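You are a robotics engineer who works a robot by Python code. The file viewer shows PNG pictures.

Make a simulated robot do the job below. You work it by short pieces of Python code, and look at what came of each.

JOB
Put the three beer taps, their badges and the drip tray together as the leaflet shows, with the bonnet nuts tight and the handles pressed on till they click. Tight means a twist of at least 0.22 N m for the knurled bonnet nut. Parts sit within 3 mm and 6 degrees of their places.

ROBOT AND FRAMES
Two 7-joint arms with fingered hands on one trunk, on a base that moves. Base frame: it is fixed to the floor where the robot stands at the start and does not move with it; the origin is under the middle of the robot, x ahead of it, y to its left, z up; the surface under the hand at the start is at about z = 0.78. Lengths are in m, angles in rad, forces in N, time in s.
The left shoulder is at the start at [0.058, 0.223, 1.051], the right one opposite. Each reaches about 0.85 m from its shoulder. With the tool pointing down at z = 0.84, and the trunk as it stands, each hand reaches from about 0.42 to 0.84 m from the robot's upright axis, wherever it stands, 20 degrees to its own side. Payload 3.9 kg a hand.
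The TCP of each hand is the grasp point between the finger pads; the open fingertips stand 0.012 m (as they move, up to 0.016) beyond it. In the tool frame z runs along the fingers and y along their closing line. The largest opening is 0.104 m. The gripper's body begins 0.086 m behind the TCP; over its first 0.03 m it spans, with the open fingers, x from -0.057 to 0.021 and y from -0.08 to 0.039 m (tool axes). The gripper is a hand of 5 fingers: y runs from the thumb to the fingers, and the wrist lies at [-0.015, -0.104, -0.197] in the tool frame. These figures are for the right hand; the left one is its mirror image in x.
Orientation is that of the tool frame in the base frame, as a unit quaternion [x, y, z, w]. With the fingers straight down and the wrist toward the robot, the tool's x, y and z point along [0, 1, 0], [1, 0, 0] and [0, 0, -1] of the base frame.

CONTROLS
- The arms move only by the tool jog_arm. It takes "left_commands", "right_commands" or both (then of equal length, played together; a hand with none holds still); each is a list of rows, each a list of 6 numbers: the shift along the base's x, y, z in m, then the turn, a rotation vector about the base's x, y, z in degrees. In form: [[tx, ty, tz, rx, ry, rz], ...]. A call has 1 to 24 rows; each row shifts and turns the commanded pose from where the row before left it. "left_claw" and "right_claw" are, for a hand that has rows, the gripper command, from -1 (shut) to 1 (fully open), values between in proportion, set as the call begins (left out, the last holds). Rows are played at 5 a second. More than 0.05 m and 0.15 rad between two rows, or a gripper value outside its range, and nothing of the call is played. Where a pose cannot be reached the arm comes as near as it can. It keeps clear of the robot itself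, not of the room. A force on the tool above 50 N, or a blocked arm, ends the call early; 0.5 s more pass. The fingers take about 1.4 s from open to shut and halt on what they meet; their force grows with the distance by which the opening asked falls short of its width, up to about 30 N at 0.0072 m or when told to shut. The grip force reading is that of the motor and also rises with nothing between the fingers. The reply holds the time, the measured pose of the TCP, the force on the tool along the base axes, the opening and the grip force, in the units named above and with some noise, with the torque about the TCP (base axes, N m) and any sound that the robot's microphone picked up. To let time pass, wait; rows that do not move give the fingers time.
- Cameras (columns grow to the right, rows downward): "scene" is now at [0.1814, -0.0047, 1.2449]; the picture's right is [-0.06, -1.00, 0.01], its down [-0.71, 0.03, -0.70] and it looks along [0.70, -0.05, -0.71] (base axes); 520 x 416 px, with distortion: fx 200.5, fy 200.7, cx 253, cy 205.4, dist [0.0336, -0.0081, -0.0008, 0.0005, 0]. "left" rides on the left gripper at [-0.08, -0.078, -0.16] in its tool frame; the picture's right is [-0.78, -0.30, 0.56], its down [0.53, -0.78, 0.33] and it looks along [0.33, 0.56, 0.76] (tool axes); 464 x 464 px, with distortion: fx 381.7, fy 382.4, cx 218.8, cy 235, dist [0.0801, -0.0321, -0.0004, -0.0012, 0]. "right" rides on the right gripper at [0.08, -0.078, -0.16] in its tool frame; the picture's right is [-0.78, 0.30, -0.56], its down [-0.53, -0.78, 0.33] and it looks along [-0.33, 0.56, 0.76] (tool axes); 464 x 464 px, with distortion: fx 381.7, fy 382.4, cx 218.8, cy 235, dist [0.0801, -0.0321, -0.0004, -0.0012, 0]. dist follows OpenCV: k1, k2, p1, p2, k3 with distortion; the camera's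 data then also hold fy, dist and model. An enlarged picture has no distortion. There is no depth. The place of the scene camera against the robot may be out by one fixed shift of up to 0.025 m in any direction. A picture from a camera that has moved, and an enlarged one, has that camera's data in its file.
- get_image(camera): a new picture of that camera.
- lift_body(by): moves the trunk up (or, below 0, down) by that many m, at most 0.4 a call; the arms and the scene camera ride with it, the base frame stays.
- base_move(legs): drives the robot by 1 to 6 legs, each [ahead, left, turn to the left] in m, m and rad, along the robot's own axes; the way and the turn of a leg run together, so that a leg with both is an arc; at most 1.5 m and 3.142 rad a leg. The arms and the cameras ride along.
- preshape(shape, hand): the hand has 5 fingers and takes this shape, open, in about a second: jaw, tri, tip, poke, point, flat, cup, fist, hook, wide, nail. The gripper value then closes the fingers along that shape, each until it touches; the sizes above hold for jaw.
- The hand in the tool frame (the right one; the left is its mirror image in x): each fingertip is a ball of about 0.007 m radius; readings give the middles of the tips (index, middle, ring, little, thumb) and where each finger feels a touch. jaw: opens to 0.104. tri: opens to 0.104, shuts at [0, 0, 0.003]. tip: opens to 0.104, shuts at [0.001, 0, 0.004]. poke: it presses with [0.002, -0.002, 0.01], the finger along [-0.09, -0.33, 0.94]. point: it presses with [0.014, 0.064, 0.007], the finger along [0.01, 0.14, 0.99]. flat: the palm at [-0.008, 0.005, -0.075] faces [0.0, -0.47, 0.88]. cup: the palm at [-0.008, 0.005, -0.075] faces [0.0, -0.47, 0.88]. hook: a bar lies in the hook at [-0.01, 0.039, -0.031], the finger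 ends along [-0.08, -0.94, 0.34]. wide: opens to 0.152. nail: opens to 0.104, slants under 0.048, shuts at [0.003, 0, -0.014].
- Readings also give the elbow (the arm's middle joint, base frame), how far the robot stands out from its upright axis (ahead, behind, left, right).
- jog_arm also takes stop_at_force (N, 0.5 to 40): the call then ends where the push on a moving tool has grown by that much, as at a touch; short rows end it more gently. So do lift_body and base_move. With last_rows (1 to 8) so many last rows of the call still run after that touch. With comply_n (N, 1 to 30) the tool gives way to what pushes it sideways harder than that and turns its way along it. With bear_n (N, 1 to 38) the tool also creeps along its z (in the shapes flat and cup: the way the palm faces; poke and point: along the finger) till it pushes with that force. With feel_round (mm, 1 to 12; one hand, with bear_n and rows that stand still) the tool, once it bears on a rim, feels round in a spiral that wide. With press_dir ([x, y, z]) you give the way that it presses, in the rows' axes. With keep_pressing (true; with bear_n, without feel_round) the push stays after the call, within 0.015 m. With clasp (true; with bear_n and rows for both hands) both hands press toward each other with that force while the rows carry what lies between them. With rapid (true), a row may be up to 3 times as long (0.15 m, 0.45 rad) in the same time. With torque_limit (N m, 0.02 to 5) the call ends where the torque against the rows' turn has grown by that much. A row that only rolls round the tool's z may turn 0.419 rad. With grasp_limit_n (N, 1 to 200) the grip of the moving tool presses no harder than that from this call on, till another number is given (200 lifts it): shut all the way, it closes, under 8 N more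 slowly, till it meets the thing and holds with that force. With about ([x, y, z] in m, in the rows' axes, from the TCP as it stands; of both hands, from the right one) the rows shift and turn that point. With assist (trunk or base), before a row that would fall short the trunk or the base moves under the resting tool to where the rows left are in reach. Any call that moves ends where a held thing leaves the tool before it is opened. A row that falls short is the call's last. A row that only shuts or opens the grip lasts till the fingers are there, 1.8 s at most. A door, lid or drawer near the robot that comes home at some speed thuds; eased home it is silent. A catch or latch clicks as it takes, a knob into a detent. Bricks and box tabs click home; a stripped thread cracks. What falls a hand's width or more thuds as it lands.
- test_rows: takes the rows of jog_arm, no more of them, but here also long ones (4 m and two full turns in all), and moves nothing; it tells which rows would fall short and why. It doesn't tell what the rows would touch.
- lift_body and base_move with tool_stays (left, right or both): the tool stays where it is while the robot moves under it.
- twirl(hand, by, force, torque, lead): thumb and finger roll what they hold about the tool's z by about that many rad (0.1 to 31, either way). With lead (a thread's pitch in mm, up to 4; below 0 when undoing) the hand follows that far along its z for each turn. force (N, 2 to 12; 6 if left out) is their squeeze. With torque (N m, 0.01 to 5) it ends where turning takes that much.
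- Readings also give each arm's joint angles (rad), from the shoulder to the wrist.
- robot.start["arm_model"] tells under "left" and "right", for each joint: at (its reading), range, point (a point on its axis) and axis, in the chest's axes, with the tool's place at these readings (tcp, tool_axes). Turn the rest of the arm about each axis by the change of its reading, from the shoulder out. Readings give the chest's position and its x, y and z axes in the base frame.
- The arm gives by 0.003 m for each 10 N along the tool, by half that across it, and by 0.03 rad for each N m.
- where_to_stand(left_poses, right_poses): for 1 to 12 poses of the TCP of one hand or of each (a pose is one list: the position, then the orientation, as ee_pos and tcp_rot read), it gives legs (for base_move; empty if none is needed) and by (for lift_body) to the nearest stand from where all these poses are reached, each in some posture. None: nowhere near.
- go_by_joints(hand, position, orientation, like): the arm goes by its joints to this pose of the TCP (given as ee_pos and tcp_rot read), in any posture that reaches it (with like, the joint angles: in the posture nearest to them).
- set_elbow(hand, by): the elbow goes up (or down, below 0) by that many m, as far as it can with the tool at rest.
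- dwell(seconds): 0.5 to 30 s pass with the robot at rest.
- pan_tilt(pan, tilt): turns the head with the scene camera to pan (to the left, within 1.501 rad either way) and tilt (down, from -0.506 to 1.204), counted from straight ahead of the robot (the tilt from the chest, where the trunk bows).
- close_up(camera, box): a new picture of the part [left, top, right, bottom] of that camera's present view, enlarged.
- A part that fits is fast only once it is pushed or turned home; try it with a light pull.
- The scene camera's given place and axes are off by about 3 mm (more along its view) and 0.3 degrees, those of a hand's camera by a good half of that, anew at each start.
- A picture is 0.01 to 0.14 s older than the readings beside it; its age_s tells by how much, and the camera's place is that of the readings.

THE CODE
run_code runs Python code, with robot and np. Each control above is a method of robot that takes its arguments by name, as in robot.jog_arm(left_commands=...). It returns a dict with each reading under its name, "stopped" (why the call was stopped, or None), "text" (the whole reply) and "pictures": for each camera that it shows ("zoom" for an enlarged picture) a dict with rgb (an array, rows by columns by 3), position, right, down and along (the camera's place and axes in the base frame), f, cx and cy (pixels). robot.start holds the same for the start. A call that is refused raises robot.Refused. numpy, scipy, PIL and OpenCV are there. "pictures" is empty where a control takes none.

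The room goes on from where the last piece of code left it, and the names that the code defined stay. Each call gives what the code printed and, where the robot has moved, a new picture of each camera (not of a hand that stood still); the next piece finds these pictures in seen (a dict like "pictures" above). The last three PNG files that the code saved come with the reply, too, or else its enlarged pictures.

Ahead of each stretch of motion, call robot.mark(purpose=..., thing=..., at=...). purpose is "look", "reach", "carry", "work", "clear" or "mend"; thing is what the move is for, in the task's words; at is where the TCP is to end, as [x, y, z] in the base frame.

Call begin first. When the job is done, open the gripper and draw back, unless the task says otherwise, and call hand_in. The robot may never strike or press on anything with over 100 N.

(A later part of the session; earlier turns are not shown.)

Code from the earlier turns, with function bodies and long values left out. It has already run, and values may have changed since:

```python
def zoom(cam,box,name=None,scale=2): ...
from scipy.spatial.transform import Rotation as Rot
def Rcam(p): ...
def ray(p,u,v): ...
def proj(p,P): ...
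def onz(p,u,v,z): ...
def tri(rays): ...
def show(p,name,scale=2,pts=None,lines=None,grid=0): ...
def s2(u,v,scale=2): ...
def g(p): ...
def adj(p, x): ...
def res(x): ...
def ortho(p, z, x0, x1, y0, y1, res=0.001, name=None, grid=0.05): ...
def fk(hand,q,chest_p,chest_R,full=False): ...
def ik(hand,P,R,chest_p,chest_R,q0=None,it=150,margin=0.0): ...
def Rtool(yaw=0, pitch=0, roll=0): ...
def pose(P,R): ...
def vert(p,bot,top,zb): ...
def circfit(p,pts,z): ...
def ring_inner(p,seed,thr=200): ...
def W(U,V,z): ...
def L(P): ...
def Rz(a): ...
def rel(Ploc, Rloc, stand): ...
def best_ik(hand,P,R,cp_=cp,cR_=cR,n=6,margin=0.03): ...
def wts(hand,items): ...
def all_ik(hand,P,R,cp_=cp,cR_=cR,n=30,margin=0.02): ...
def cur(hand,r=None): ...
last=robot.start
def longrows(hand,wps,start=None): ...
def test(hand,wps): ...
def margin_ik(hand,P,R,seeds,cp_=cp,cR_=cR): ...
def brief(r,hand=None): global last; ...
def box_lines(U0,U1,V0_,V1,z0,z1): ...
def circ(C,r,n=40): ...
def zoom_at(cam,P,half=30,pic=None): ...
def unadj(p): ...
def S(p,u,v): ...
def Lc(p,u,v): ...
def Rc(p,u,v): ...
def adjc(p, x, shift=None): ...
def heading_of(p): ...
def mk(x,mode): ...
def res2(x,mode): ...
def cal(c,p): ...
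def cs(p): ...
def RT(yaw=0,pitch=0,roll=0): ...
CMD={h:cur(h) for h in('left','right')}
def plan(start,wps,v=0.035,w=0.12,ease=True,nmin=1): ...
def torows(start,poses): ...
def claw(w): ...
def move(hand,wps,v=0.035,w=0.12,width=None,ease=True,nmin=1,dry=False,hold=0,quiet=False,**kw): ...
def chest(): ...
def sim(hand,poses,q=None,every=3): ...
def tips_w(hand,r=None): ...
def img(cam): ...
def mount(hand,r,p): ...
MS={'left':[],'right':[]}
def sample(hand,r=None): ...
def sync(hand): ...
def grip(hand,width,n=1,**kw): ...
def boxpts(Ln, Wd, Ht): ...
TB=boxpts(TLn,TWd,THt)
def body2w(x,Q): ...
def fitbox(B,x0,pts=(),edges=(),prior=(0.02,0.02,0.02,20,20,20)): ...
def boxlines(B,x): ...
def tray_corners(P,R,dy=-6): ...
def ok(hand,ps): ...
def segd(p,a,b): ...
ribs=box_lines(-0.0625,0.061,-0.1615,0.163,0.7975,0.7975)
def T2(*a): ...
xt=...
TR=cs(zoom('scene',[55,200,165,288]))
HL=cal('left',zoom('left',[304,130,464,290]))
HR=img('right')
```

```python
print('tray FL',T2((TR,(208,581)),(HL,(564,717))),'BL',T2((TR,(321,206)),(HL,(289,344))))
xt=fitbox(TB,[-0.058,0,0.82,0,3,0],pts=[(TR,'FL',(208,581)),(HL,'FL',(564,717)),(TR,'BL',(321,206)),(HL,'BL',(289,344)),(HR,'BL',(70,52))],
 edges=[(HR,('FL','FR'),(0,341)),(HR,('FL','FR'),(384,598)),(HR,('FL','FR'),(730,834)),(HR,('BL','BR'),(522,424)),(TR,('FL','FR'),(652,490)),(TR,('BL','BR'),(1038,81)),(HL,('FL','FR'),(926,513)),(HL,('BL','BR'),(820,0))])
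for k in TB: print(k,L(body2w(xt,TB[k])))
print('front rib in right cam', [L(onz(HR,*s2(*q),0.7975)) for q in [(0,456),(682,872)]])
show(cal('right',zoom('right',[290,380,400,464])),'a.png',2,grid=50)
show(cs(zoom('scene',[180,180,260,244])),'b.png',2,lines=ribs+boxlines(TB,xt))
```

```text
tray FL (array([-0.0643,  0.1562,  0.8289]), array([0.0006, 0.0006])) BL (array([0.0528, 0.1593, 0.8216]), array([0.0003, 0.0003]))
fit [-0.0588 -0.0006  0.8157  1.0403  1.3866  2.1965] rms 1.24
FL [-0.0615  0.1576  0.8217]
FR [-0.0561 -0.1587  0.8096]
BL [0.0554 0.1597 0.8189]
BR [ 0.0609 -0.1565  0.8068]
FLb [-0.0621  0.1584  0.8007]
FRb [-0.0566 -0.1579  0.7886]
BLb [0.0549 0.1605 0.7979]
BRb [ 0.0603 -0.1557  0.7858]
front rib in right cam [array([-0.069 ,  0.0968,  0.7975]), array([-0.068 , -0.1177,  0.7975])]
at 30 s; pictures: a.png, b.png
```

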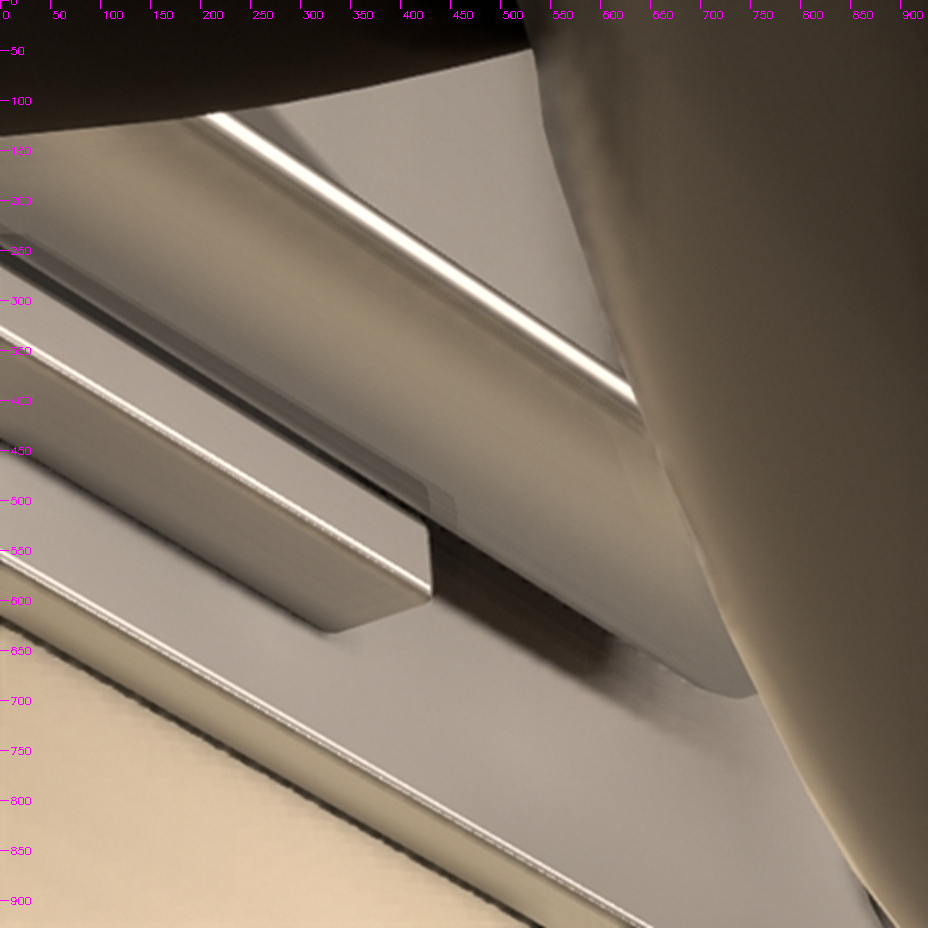

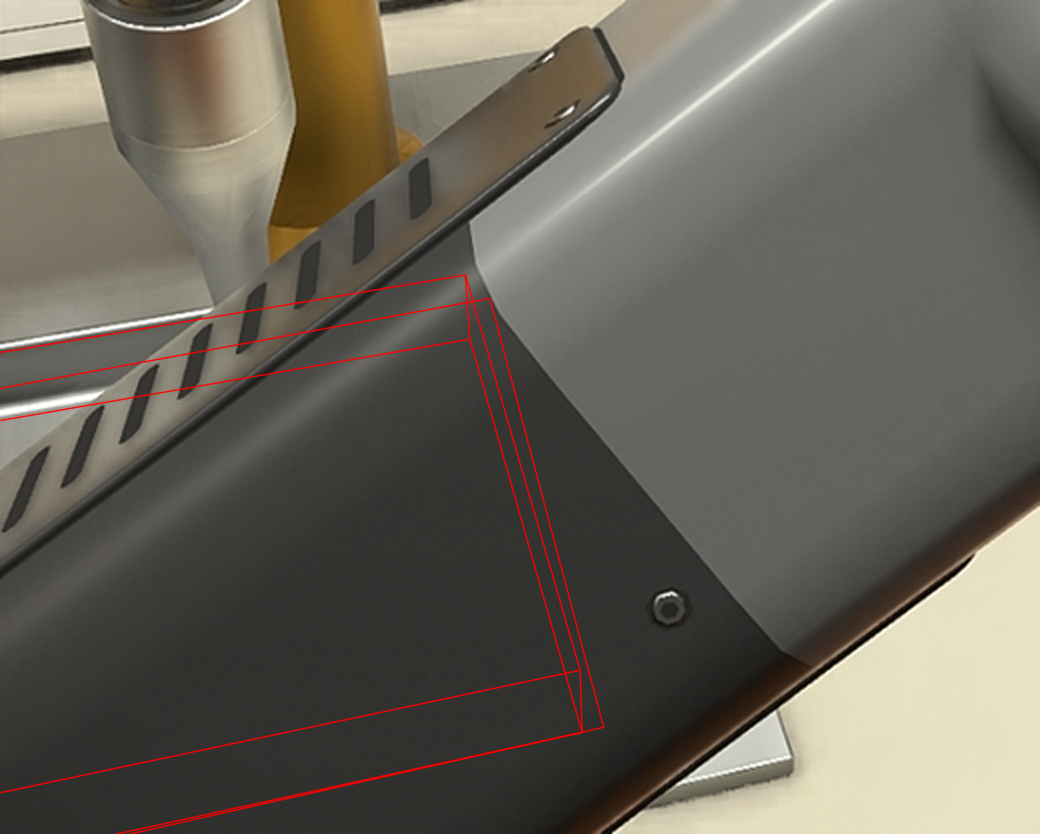

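```python
sync('right')
r=move('right',[(W(-0.0595,-0.0032,0.812),RT(2.2,15,-1.5))],v=0.003,w=0.02,hold=2,stop_at_force=8); sample('right')
TR=cs(zoom('scene',[55,200,165,288])); HL=cal('left',zoom('left',[304,130,464,290])); HR=img('right')
show(TR,'a.png',2,grid=50,lines=ribs);show(HL,'b.png',2,grid=50,lines=ribs);show(HR,'c.png',2,grid=50)
```

```text
t=31.7 stop=stopped in row 5 (right hand): the force on the tool changed by as much as was asked; the commanded pose now lies on the row's line, as far along as the tool got
 right UVz=[-0.0604 -0.0025  0.8166] zaxis=[ 0.269 -0.01  -0.963] yaw=2.4 F=[ 0.5 -0.2 -4.4] T=[-0.04  0.09 -0.03] w=0.0000 gf=30.4 q=[ 1.97  0.02 -1.99  1.87 -2.38  1.43 -1.12]
  | right_touch: [[0.0058, 0.0024, 0.0018], [-0.0119, 0.0025, 0.0013], [-0.027, 0.001, 0.0006], -, [-0.0013, -0.0019, 0.0041]]
  | right joints allow a turn about the tool's z of: [4.887, -1.396]
  | stopped in row 5 (right hand): the force on the tool changed by as much as was asked; the commanded pose now lies on the row's line, as far along as the tool got
  meas-cmd [0. 0. 0.] 0.0
at 32 s; pictures: scene, a.png, b.png, c.png
```

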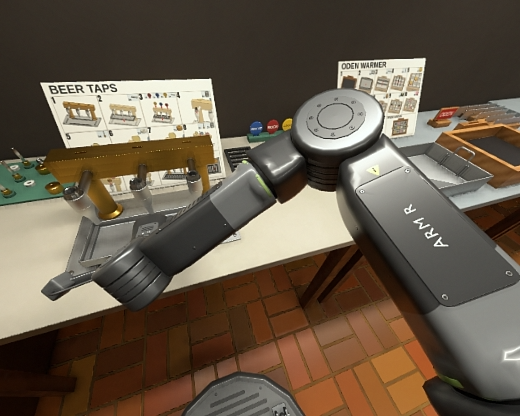

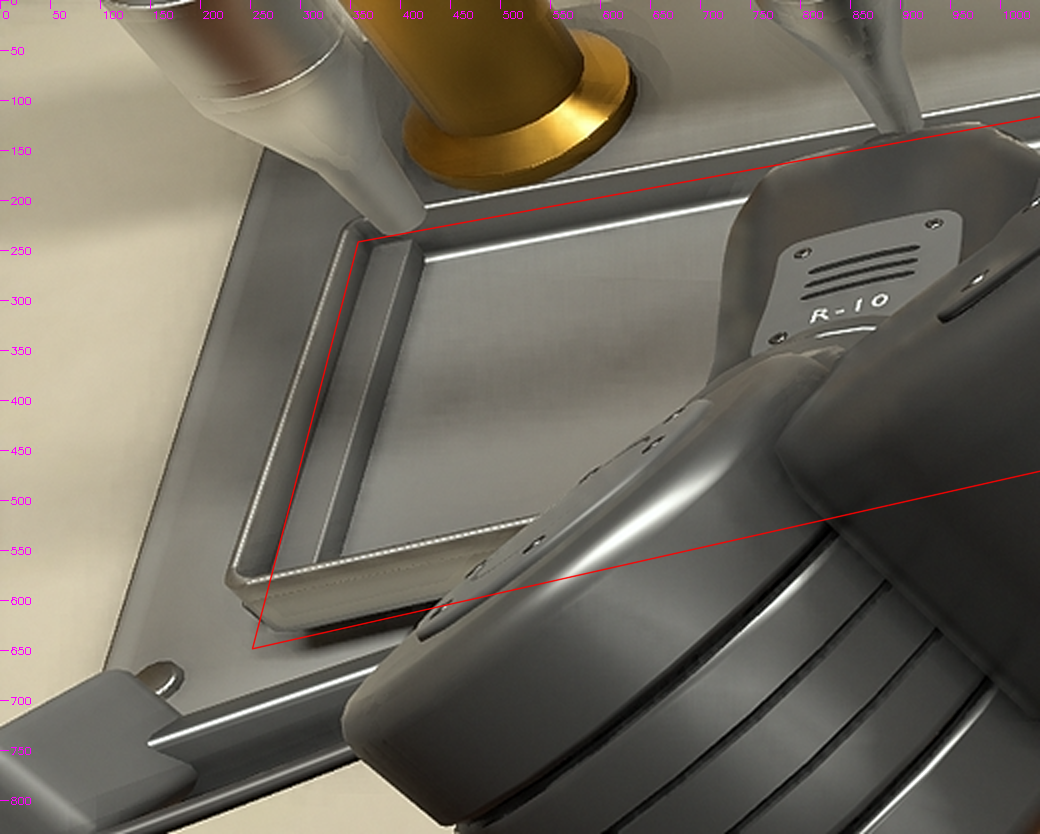

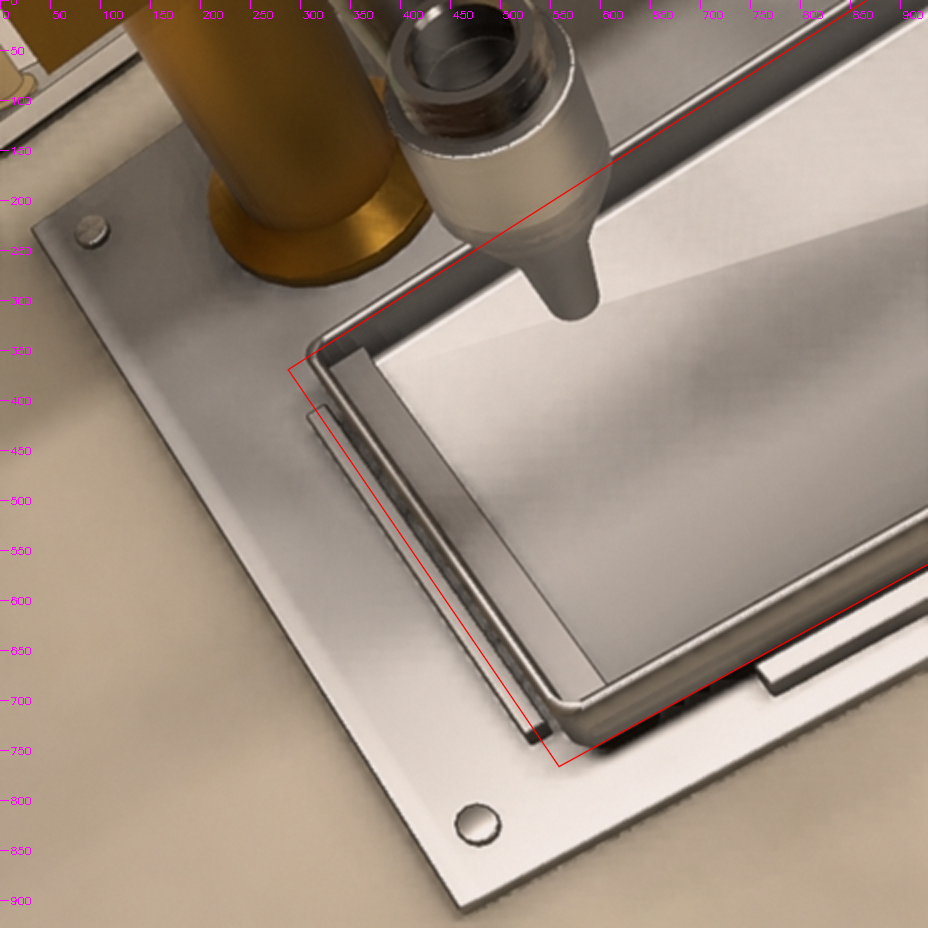

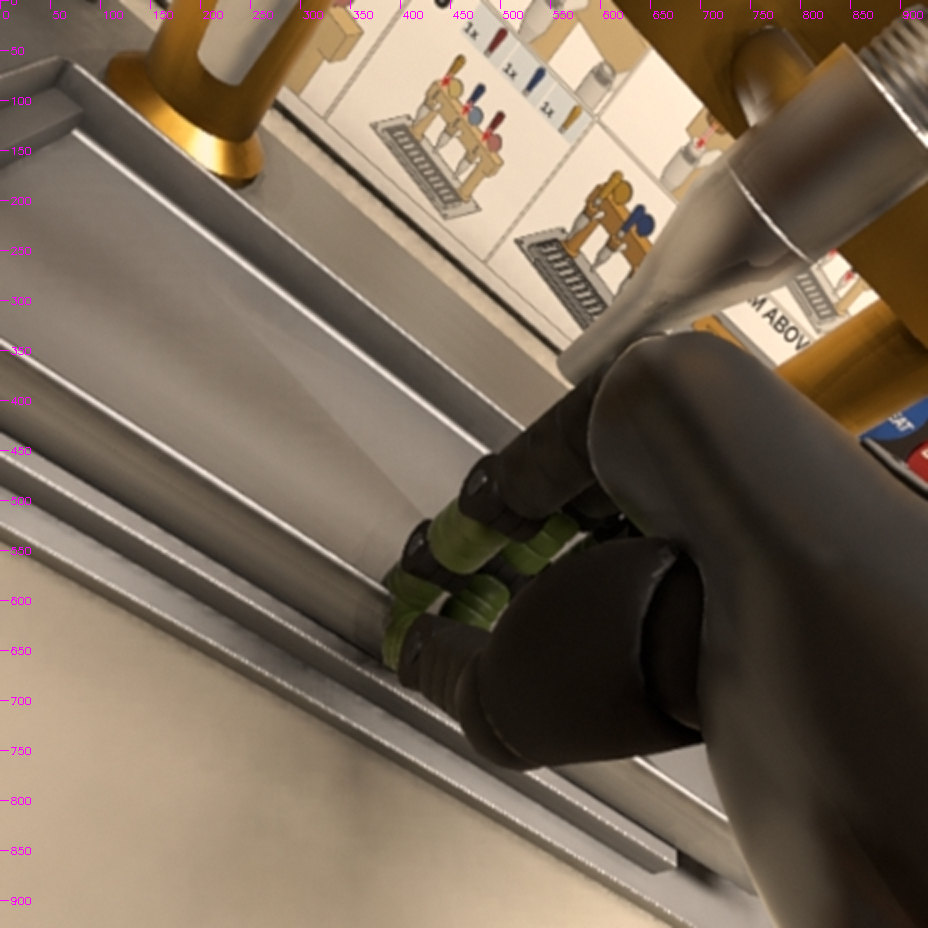

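```python
print('tray FL',T2((TR,(224,586)),(HL,(564,716))),'BL',T2((TR,(345,221)),(HL,(301,351))))
print('left cam: tray left rim',[L(onz(HL,*s2(*q),z)) for q,z in [((308,362),0.812),((548,702),0.816)]],'rib inner',[L(onz(HL,*s2(*q),0.7985)) for q in [(325,405),(542,721)]])
xt=fitbox(TB,[-0.058,0,0.815,0,2,0],pts=[(TR,'FL',(224,586)),(HL,'FL',(564,716)),(TR,'BL',(345,221)),(HL,'BL',(301,351)),(HR,'BL',(68,54))],
 edges=[(HR,('FL','FR'),(0,344)),(HR,('FL','FR'),(384,598)),(HR,('FL','FR'),(728,832)),(HR,('BL','BR'),(522,424)),(TR,('FL','FR'),(532,520)),(TR,('BL','BR'),(1038,90)),(HL,('FL','FR'),(926,515)),(HL,('BL','BR'),(843,0))])
for k in TB: print(k,L(body2w(xt,TB[k])))
```

```text
tray FL (array([-0.0621,  0.1561,  0.8233]), array([0.0004, 0.0004])) BL (array([0.0546, 0.1579, 0.8128]), array([0.0002, 0.0002]))
left cam: tray left rim [array([0.0512, 0.1581, 0.812 ]), array([-0.0553,  0.1573,  0.816 ])] rib inner [array([0.046 , 0.1605, 0.7985]), array([-0.052 ,  0.1605,  0.7985])]
fit [-0.0594 -0.0007  0.815   0.1507  2.9013  0.6355] rms 1.31
FL [-0.0597  0.1576  0.8167]
FR [-0.0591 -0.1589  0.8132]
BL [0.0571 0.1579 0.8108]
BR [ 0.0578 -0.1586  0.8073]
FLb [-0.0608  0.1578  0.7957]
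FRb [-0.0601 -0.1587  0.7922]
BLb [0.0561 0.1581 0.7898]
BRb [ 0.0567 -0.1584  0.7863]
at 32 s; pictures: none, as the robot has not moved
```

```python
P,R=CMD['right']
r=move('right',[(P+[0,0,-0.003],R)],v=0.003,ease=False)
robot.mark(purpose='clear',thing='drip tray',at=list(W(-0.15,-0.06,0.98)))
r=grip('right',0.018); sync('right'); P,R=CMD['right']
wp=[(P+[0,0,0.022],R),(W(-0.10,-0.01,0.875),RT(4,15)),(W(-0.125,-0.06,1.0),RT(15,15))]
ps=plan(CMD['right'],wp,0.03); print(ok('right',ps)); q=sim('right',ps)
for tgt,Rt in [((0.02,-0.36,1.04),RT(85,10)),((0.05,-0.35,1.0),RT(90,10))]:
    S_=all_ik('right',W(*tgt),Rt,*chest(),n=40)
    print(tgt)
    for qq in S_:
        if qq[5]<0 and qq[2]<0 and qq[0]>1.2: print(np.round(qq,2))
```

```text
t=32.5 stop=None
 right UVz=[-0.0602 -0.0017  0.8149] zaxis=[ 0.262 -0.014 -0.965] yaw=2.5 F=[-0.5  0.5 -1.7] T=[-0.    0.05 -0.05] w=0.0000 gf=29.7 q=[ 1.97  0.01 -1.99  1.86 -2.37  1.43 -1.13]
  | right_touch: [[0.0059, 0.0021, 0.0021], [-0.0125, 0.0013, 0.0004], [-0.0268, 0.0006, 0.001], -, [-0.0009, -0.0016, 0.004]]
  | right joints allow a turn about the tool's z of: [4.887, -1.396]
  meas-cmd [0.0002 0.0008 0.0013] 0.49
t=33.7 stop=None
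 right UVz=[-0.0586 -0.0035  0.8145] zaxis=[ 0.262 -0.017 -0.965] yaw=2.6 F=[ 0.1 -0.3 -0.4] T=[0.04 0.   0.01] w=0.0174 gf=0.1 q=[ 1.96  0.01 -1.99  1.86 -2.37  1.43 -1.13]
  | left_mean force: [-0.12, 0.17, 0.01]
  | right_mean force: [-0.24, 0.2, -0.89]
  | right joints allow a turn about the tool's z of: [4.887, -1.396]
True
0 0.0 [ 1.99  0.02 -1.97  1.86 -2.34  1.43 -1.15] tcp [-0.059 -0.004  0.828] elb [-0.178 -0.293  1.119] wr [-0.21  -0.02   0.992]
3 0.0 [ 2.11  0.1  -1.85  2.07 -2.24  1.49 -1.15] tcp [-0.104 -0.014  0.888] elb [-0.19  -0.319  1.159] wr [-0.254 -0.043  1.051]
6 0.0001 [ 2.26  0.3  -1.72  2.19 -2.08  1.42 -1.35] tcp [-0.122 -0.045  0.966] elb [-0.219 -0.383  1.201] wr [-0.267 -0.092  1.13 ]
8 0.0 [ 2.31  0.39 -1.66  2.21 -1.99  1.38 -1.47] tcp [-0.125 -0.06   1.   ] elb [-0.235 -0.411  1.212] wr [-0.268 -0.114  1.163]
(0.02, -0.36, 1.04)
[ 2.33  0.72 -2.2   0.93  2.84 -1.5  -1.38]
[ 2.26  0.75 -2.03  0.93  2.72 -1.52 -1.32]
[ 1.88  0.76 -1.17  0.93  2.15 -1.72 -1.09]
[ 1.86  0.76 -1.14  0.93  2.13 -1.73 -1.08]
[ 1.8   0.73 -0.99  0.93  2.03 -1.78 -1.06]
[ 1.76  0.71 -0.89  0.93  1.96 -1.81 -1.04]
[ 1.71  0.67 -0.75  0.94  1.86 -1.87 -1.02]
[ 1.64  0.6  -0.51  0.93  1.67 -1.97 -1.  ]
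(0.05, -0.35, 1.0)
[ 2.15  0.6  -2.12  0.7   2.84 -1.6  -1.51]
[ 2.1   0.62 -1.96  0.7   2.71 -1.62 -1.46]
[ 1.82  0.61 -1.12  0.7   2.07 -1.79 -1.28]
[ 1.81  0.61 -1.09  0.7   2.05 -1.79 -1.28]
[ 1.79  0.6  -1.03  0.7   1.99 -1.81 -1.27]
[ 1.78  0.6  -1.01  0.7   1.98 -1.82 -1.27]
[ 1.77  0.59 -0.97  0.7   1.95 -1.83 -1.26]
[ 1.71  0.55 -0.75  0.7   1.76 -1.9  -1.24]
[ 1.7   0.54 -0.7   0.7   1.72 -1.91 -1.24]
[ 1.66  0.48 -0.48  0.7   1.53 -1.99 -1.23]
[ 1.66  0.48 -0.48  0.7   1.53 -1.99 -1.23]
[ 1.67  0.51 -0.58  0.7   1.62 -1.95 -1.23]
[ 1.66  0.49 -0.5   0.7   1.55 -1.98 -1.23]
[ 1.66  0.48 -0.48  0.7   1.53 -1.99 -1.23]
[ 1.66  0.48 -0.48  0.7   1.53 -1.99 -1.23]
at 34 s; pictures: scene, right
```

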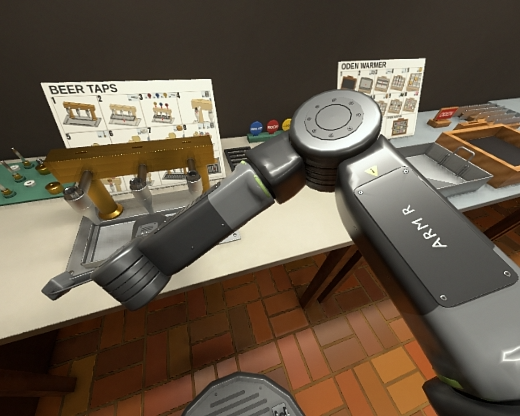

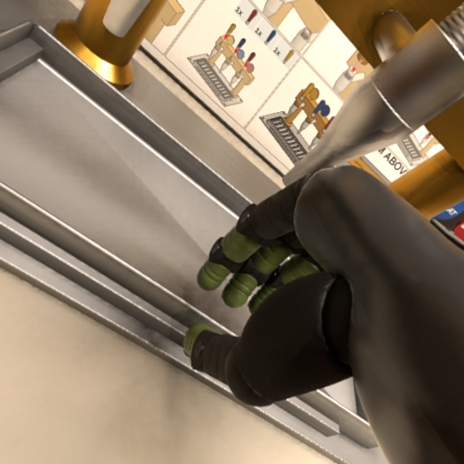

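```python
def jsweep(hand,q0,q1,n=11):
    sx=1 if hand=='right' else -1
    for s in np.linspace(0,1,n):
        P,R,pts,_=fk(hand,q0+(q1-q0)*s,*chest(),True)
        print(round(s,2),'tcp',np.round(L(P),3),'cam',np.round(L(P+R@[0.08*sx,-0.078,-0.16]),3),'wr',np.round(L(pts[5]),3),'elb',np.round(L(pts[3]),3))
tg=(W(0.03,-0.35,1.02),RT(80,10))
q1,e=ik('right',*tg,*chest(),np.array([1.86,0.76,-1.14,0.93,2.13,-1.73,-1.08])); print(q1,e)
jsweep('right',q,q1)
print(L(last['chest position']),L(img('scene')['position']),L(cur('left')[0]))
```

```text
[ 1.8183  0.7816 -1.1481  1.0146  2.1054 -1.6141 -1.0131] 0.00014009940463648255
0.0 tcp [-0.125 -0.06   1.   ] cam [-0.258 -0.013  1.134] wr [-0.268 -0.114  1.163] elb [-0.235 -0.411  1.212]
0.1 tcp [-0.176 -0.009  0.999] cam [-0.228 -0.015  1.187] wr [-0.231 -0.12   1.185] elb [-0.232 -0.423  1.198]
0.2 tcp [-0.204  0.044  1.07 ] cam [-0.173 -0.039  1.244] wr [-0.193 -0.135  1.205] elb [-0.229 -0.435  1.184]
0.3 tcp [-0.173  0.063  1.188] cam [-0.1   -0.091  1.282] wr [-0.155 -0.157  1.222] elb [-0.228 -0.447  1.169]
0.4 tcp [-0.08   0.023  1.298] cam [-0.027 -0.164  1.283] wr [-0.117 -0.188  1.234] elb [-0.229 -0.458  1.154]
0.5 tcp [ 0.044 -0.074  1.348] cam [ 0.022 -0.24   1.247] wr [-0.082 -0.225  1.241] elb [-0.23  -0.469  1.14 ]
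0.6 tcp [ 0.15  -0.197  1.312] cam [ 0.036 -0.3    1.192] wr [-0.05  -0.269  1.243] elb [-0.233 -0.481  1.126]
0.7 tcp [ 0.199 -0.299  1.213] cam [ 0.02  -0.337  1.145] wr [-0.023 -0.318  1.24 ] elb [-0.236 -0.491  1.112]
0.8 tcp [ 0.18  -0.351  1.101] cam [-0.013 -0.36   1.127] wr [-0.001 -0.372  1.23 ] elb [-0.241 -0.502  1.099]
0.9 tcp [ 0.114 -0.357  1.029] cam [-0.045 -0.388  1.138] wr [ 0.014 -0.429  1.216] elb [-0.247 -0.512  1.086]
1.0 tcp [ 0.03 -0.35  1.02] cam [-0.067 -0.439  1.164] wr [ 0.021 -0.488  1.196] elb [-0.254 -0.522  1.074]
[-0.5354 -0.0799  1.0534] [-0.3638 -0.1167  1.2433] [-0.166   0.2386  1.1564]
at 34 s; pictures: none, as the robot has not moved
```

```python
r=move('right',wp,v=0.032); sample('right')
TRf=cs(zoom('scene',[55,180,255,340])); HLf=cal('left',zoom('left',[304,130,464,290])); show(TRf,'a.png',2,lines=ribs)
robot.mark(purpose='reach',thing='drip tray grate',at=list(W(0.2,-0.345,0.795)))
try:
    r=robot.go_by_joints(hand='right',position=[float(a) for a in tg[0]],orientation=[float(a) for a in Rot.from_matrix(tg[1]).as_quat()],like=[float(a) for a in q1]); brief(r,'right'); sync('right')
except robot.Refused as e: print('refused',e)
```

```text
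t=35.9 stop=None
 right UVz=[-0.1272 -0.0572  1.0007] zaxis=[ 0.252  0.066 -0.966] yaw=14.8 F=[ 0.  -0.5  0.4] T=[-0.04 -0.01  0.  ] w=0.0182 gf=0.1 q=[ 2.3   0.39 -1.65  2.21 -1.99  1.4  -1.47]
  | right joints allow a turn about the tool's z of: [5.411, -1.047]
  meas-cmd [-0.0022  0.0028  0.0007] 0.2
t=42.3 stop=None
 right UVz=[ 0.0302 -0.3494  1.0197] zaxis=[ 0.031  0.169 -0.985] yaw=79.9 F=[ 0.8 -0.5 -0.1] T=[0.01 0.03 0.02] w=0.0182 gf=0.1 q=[ 1.82  0.78 -1.13  1.02  2.09 -1.63 -1.  ]
at 42 s; pictures: scene, right, a.png
```

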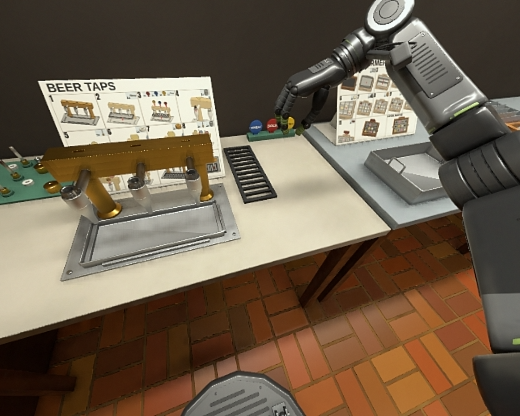

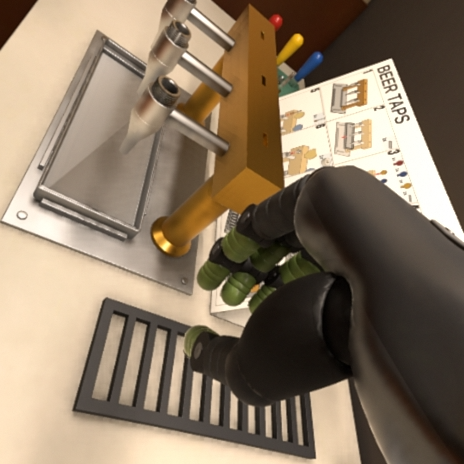

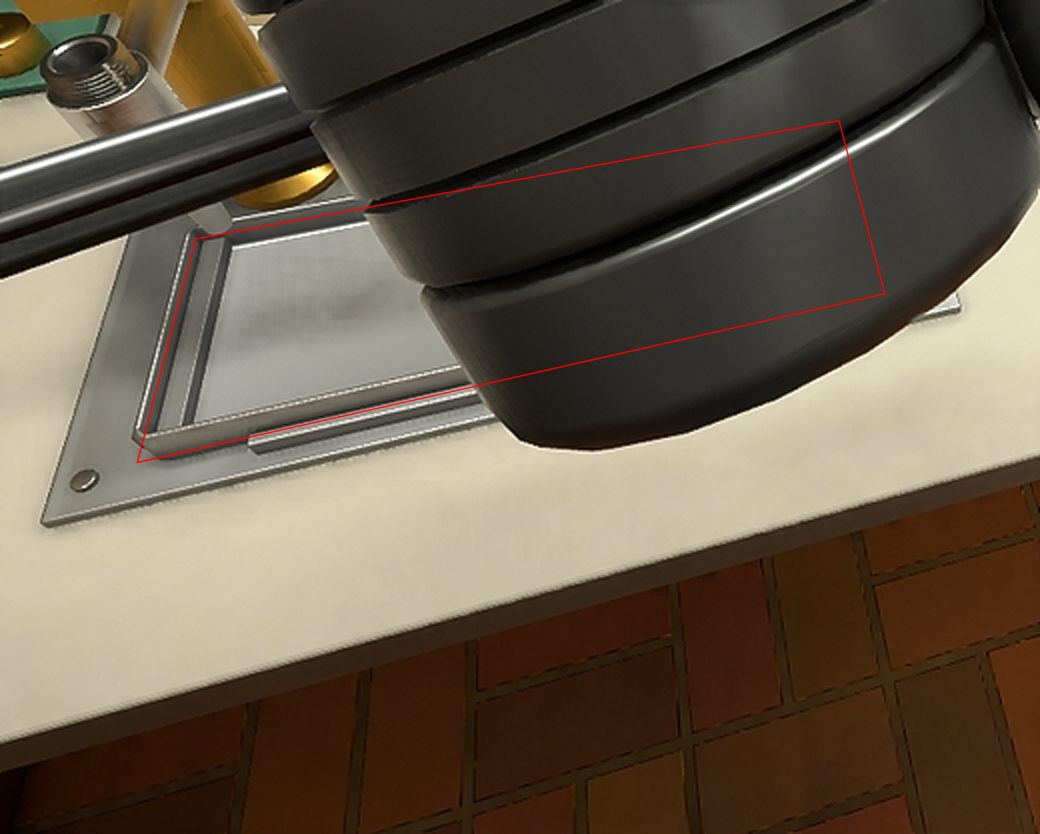

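```python
sample('right')
TRa=cs(zoom('scene',[55,190,255,290])); HRa=cal('right',zoom('right',[0,60,200,260]))
show(TRa,'a.png',2,grid=50); show(HRa,'b.png',2,grid=50)
r=robot.base_move(legs=[[0.15,0,0]]); brief(r,'right'); print(r['robot x, y, heading'])
r=robot.preshape(shape='tip',hand='right'); brief(r,'right'); print(r['right_fingertips']); sample('right'); sync('right')
GL=box_lines(0.0458,0.3544,-0.3505,-0.2414,0.794,0.794)
show(cs(zoom('scene',[215,60,385,250])),'c.png',2,lines=GL,pts=tips_w('right'))
```

```text
t=44.5 stop=None
 right UVz=[ 0.182  -0.3509  1.02  ] zaxis=[ 0.031  0.169 -0.985] yaw=79.9 F=[-0.   0.5  0. ] T=[-0.03  0.    0.02] w=0.0182 gf=0.1 q=[ 1.82  0.78 -1.13  1.02  2.09 -1.63 -1.  ]
[-0.1461, -0.2159, 0.136]
t=45.4 stop=None
 right UVz=[ 0.1816 -0.3499  1.0197] zaxis=[ 0.031  0.169 -0.985] yaw=79.9 F=[ 0.5  0.  -0.1] T=[ 0.01 -0.    0.03] w=0.0921 gf=0.1 q=[ 1.82  0.78 -1.13  1.02  2.09 -1.63 -1.  ]
[[0.0015, 0.0589, 0.0017], [-0.0088, -0.003, -0.0451], [-0.025, -0.0059, -0.0502], [-0.0367, -0.0088, -0.0574], [0.0002, -0.0582, 0.0019]]
at 47 s; pictures: scene, right, left, a.png, b.png, c.png
```

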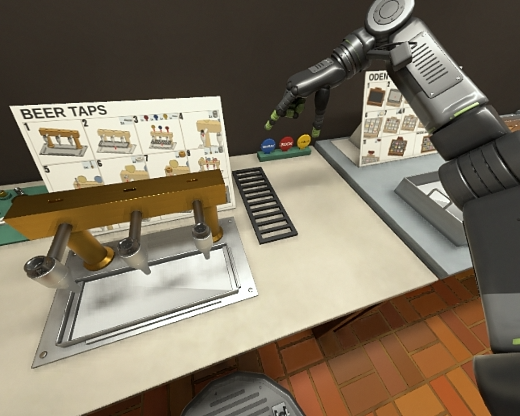

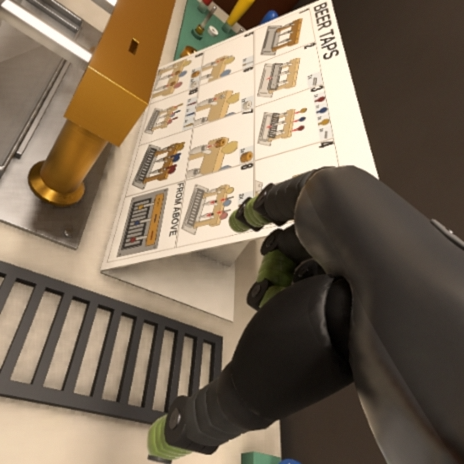

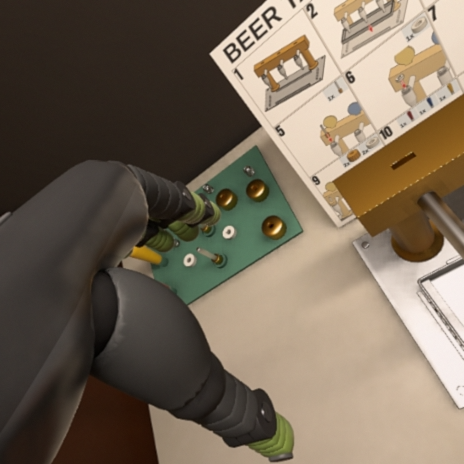

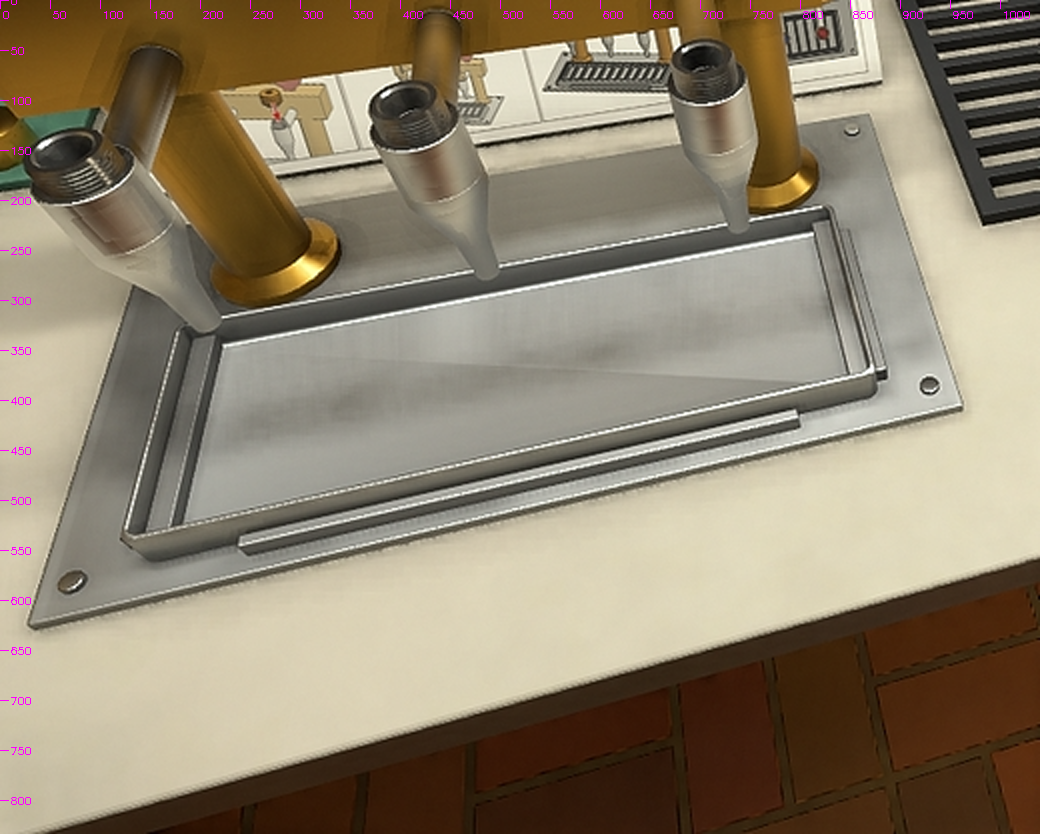

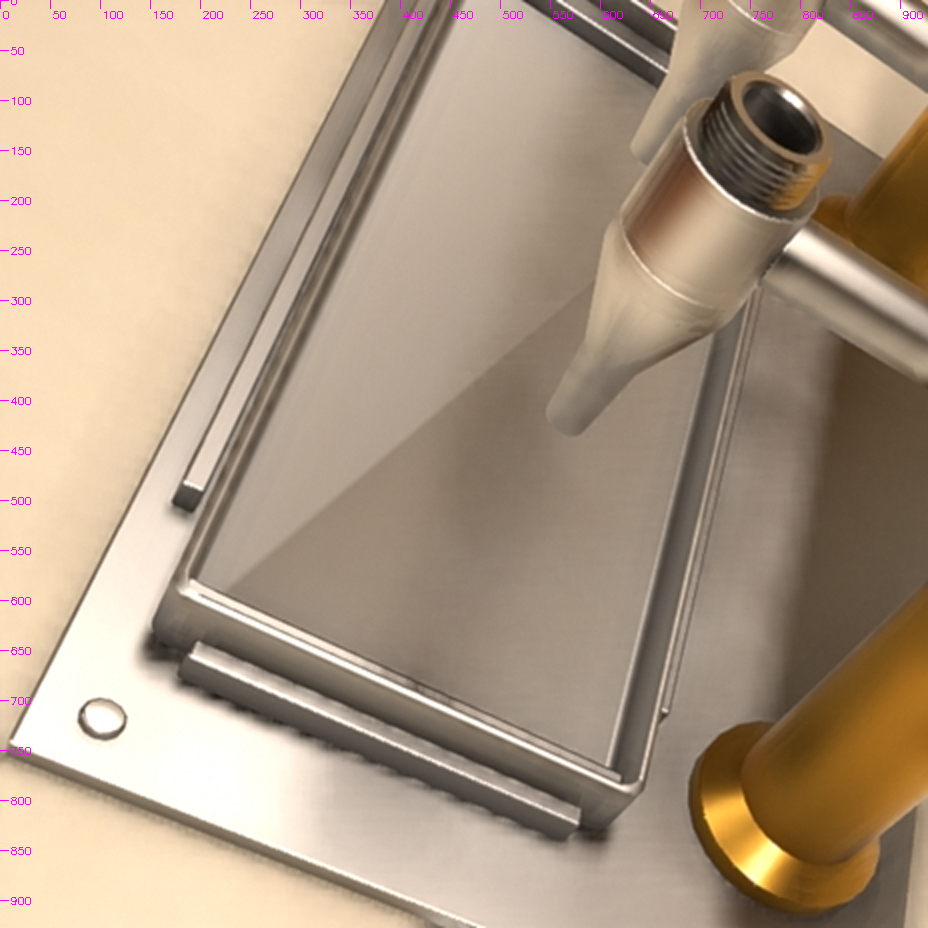

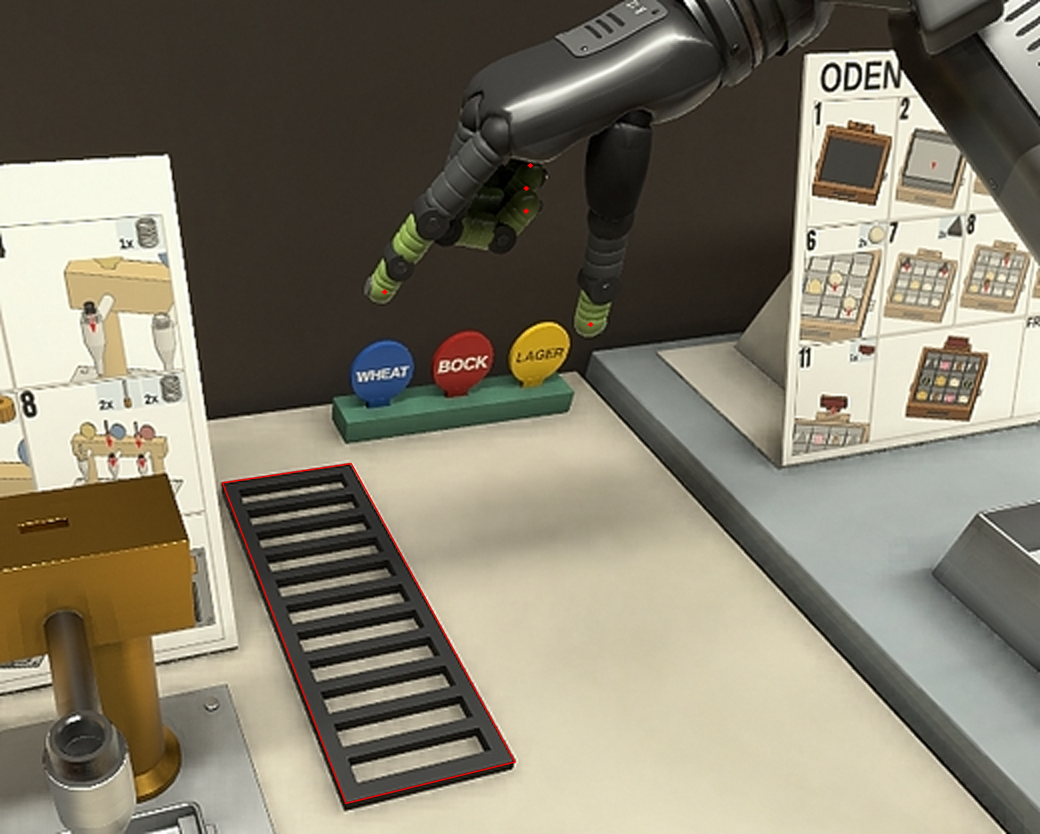

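```python
TRb=cs(zoom('scene',[40,225,270,360]))
robot.mark(purpose='reach',thing='drip tray grate',at=list(W(0.2,-0.345,0.7955)))
wp=[(W(0.195,-0.346,0.90),RT(88,2)),(W(0.2,-0.345,0.82),RT(90,0))]
ps=plan(CMD['right'],wp); print(ok('right',ps+[(W(0.2,-0.345,0.795),RT(90,0))]))
r=move('right',wp,width=0.026); sample('right'); print(r['right_fingertips'])
HR=cal('right',zoom('right',[110,220,330,440])); ZS_=cs(zoom_at('scene',W(0.2,-0.335,0.81),32))
show(HR,'a.png',2,lines=GL,pts=tips_w('right'),grid=50); show(ZS_,'b.png',2,lines=GL,pts=tips_w('right'),grid=50); show(TRb,'c.png',2,grid=50)
for h in MS: print(h,np.mean([m for m,_ in MS[h]],0),np.std([m for m,_ in MS[h]],0),len(MS[h]))
```

```text
True
t=51.5 stop=None
 right UVz=[ 0.1991 -0.3434  0.8213] zaxis=[ 0.002  0.002 -1.   ] yaw=90.0 F=[-0.8  0.3 -0.3] T=[ 0.    0.02 -0.03] w=0.0238 gf=0.0 q=[ 1.55  0.7  -1.24  0.96  1.96 -1.5  -1.34]
  | right joints allow a turn about the tool's z of: [4.014, -0.524]
  meas-cmd [-0.0009  0.0016  0.0013] 0.16
[[-0.0003, 0.0197, 0.0041], [-0.0077, -0.004, -0.0468], [-0.025, -0.0068, -0.0554], [-0.0373, -0.0072, -0.0619], [-0.0003, -0.0207, 0.0029]]
left [-0.0798 -0.0776 -0.1614] [0.0007 0.0006 0.0005] 2
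right [ 0.0804 -0.078  -0.1601] [0.0009 0.0013 0.0008] 17
at 52 s; pictures: scene, right, a.png, b.png, c.png
```

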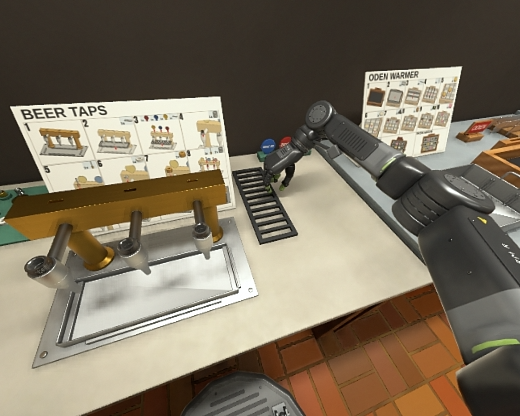

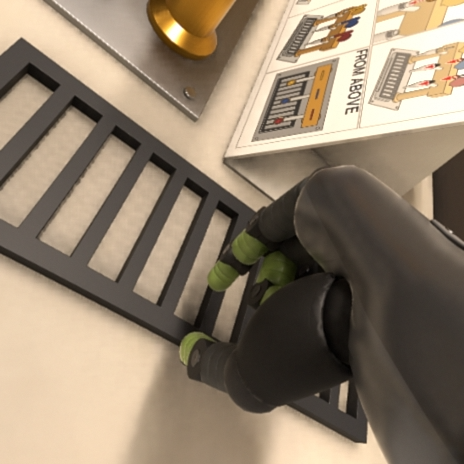

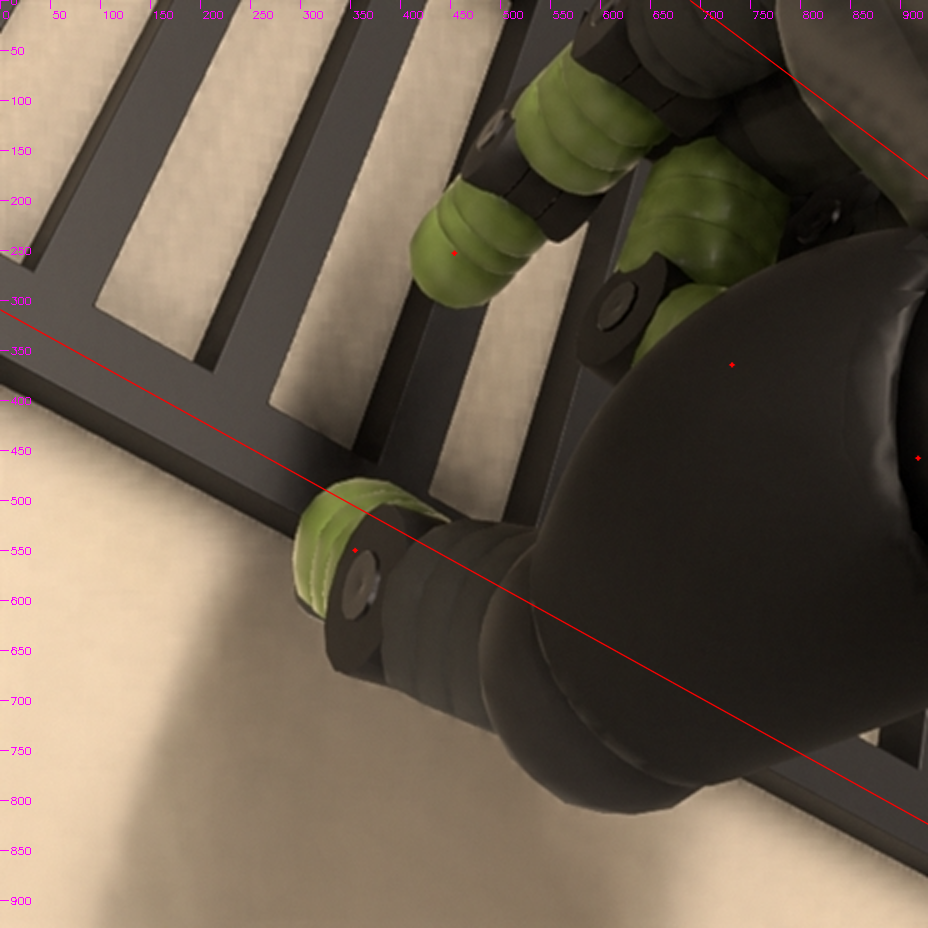

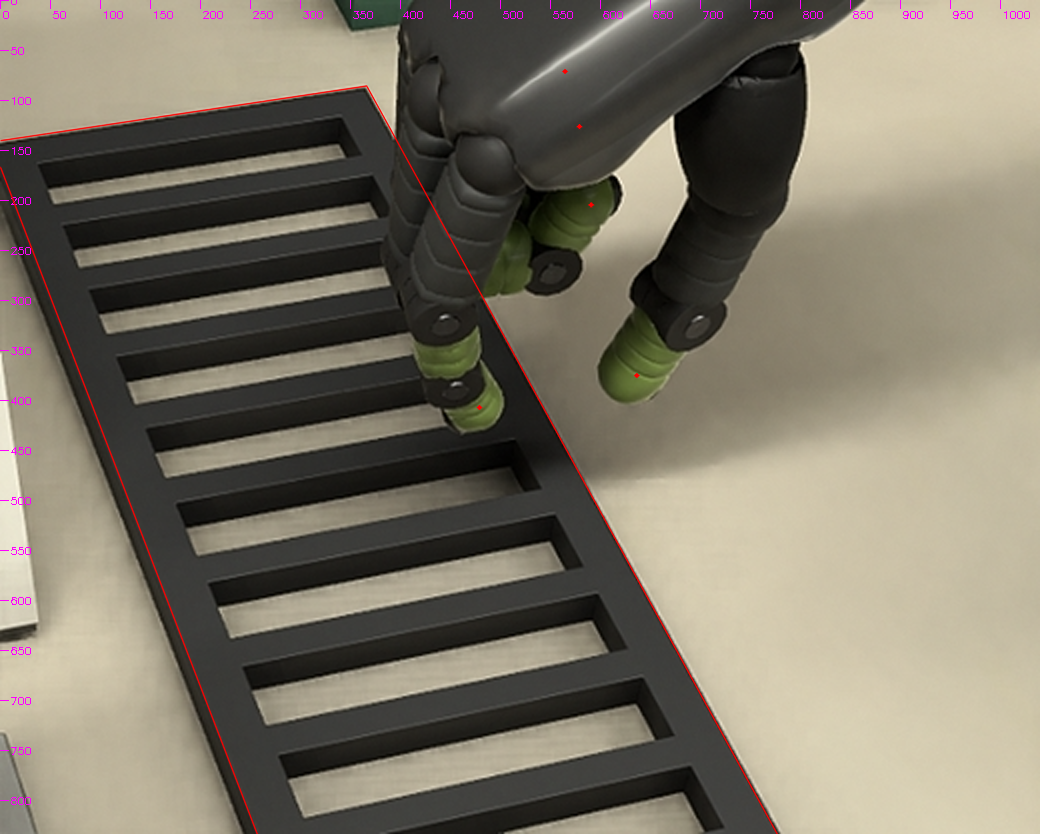

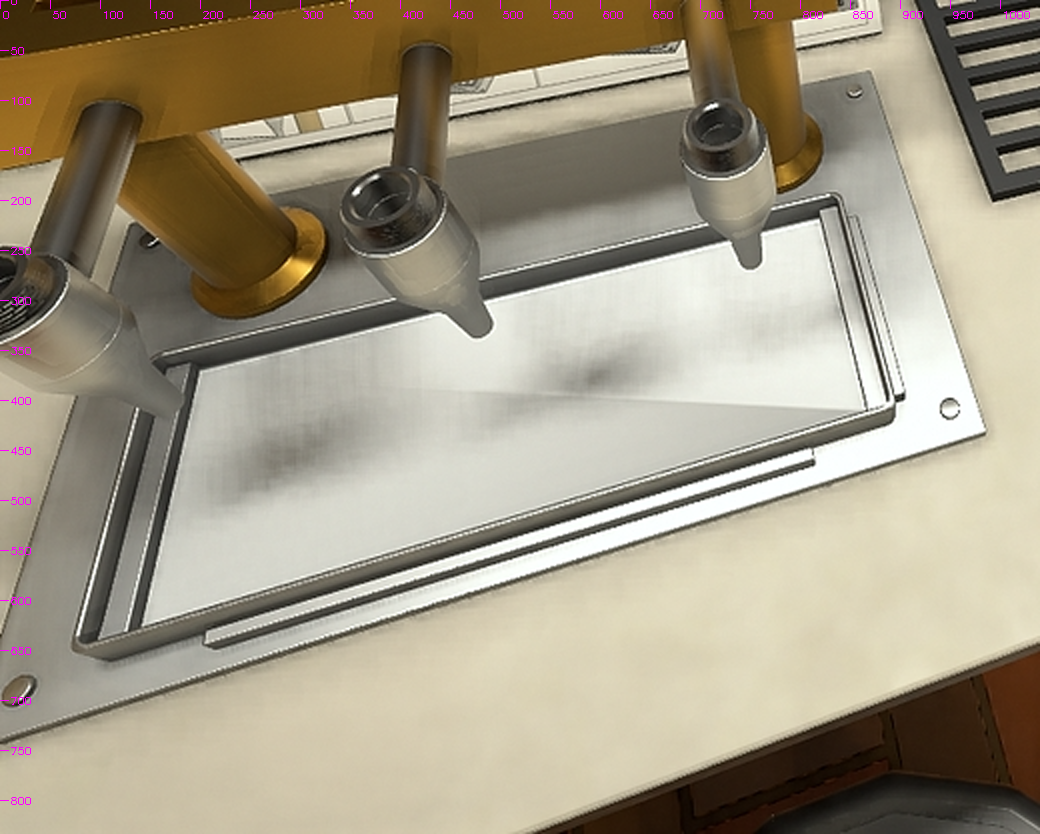

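```python
HA=cal('right',zoom('right',[0,20,290,310])); HB=cal('right',zoom('right',[280,350,390,460]))
GS=GL+sum([box_lines(0.2001+k*0.0267-0.009,0.2001+k*0.0267+0.009,-0.3395,-0.2525,0.794,0.794) for k in range(-5,6)],[])
show(HA,'a.png',2,lines=GS,grid=50);show(HB,'b.png',2,lines=GS,grid=50);show(ZS_,'c.png',2,lines=GS)
```

```text
at 52 s; pictures: a.png, b.png, c.png
```

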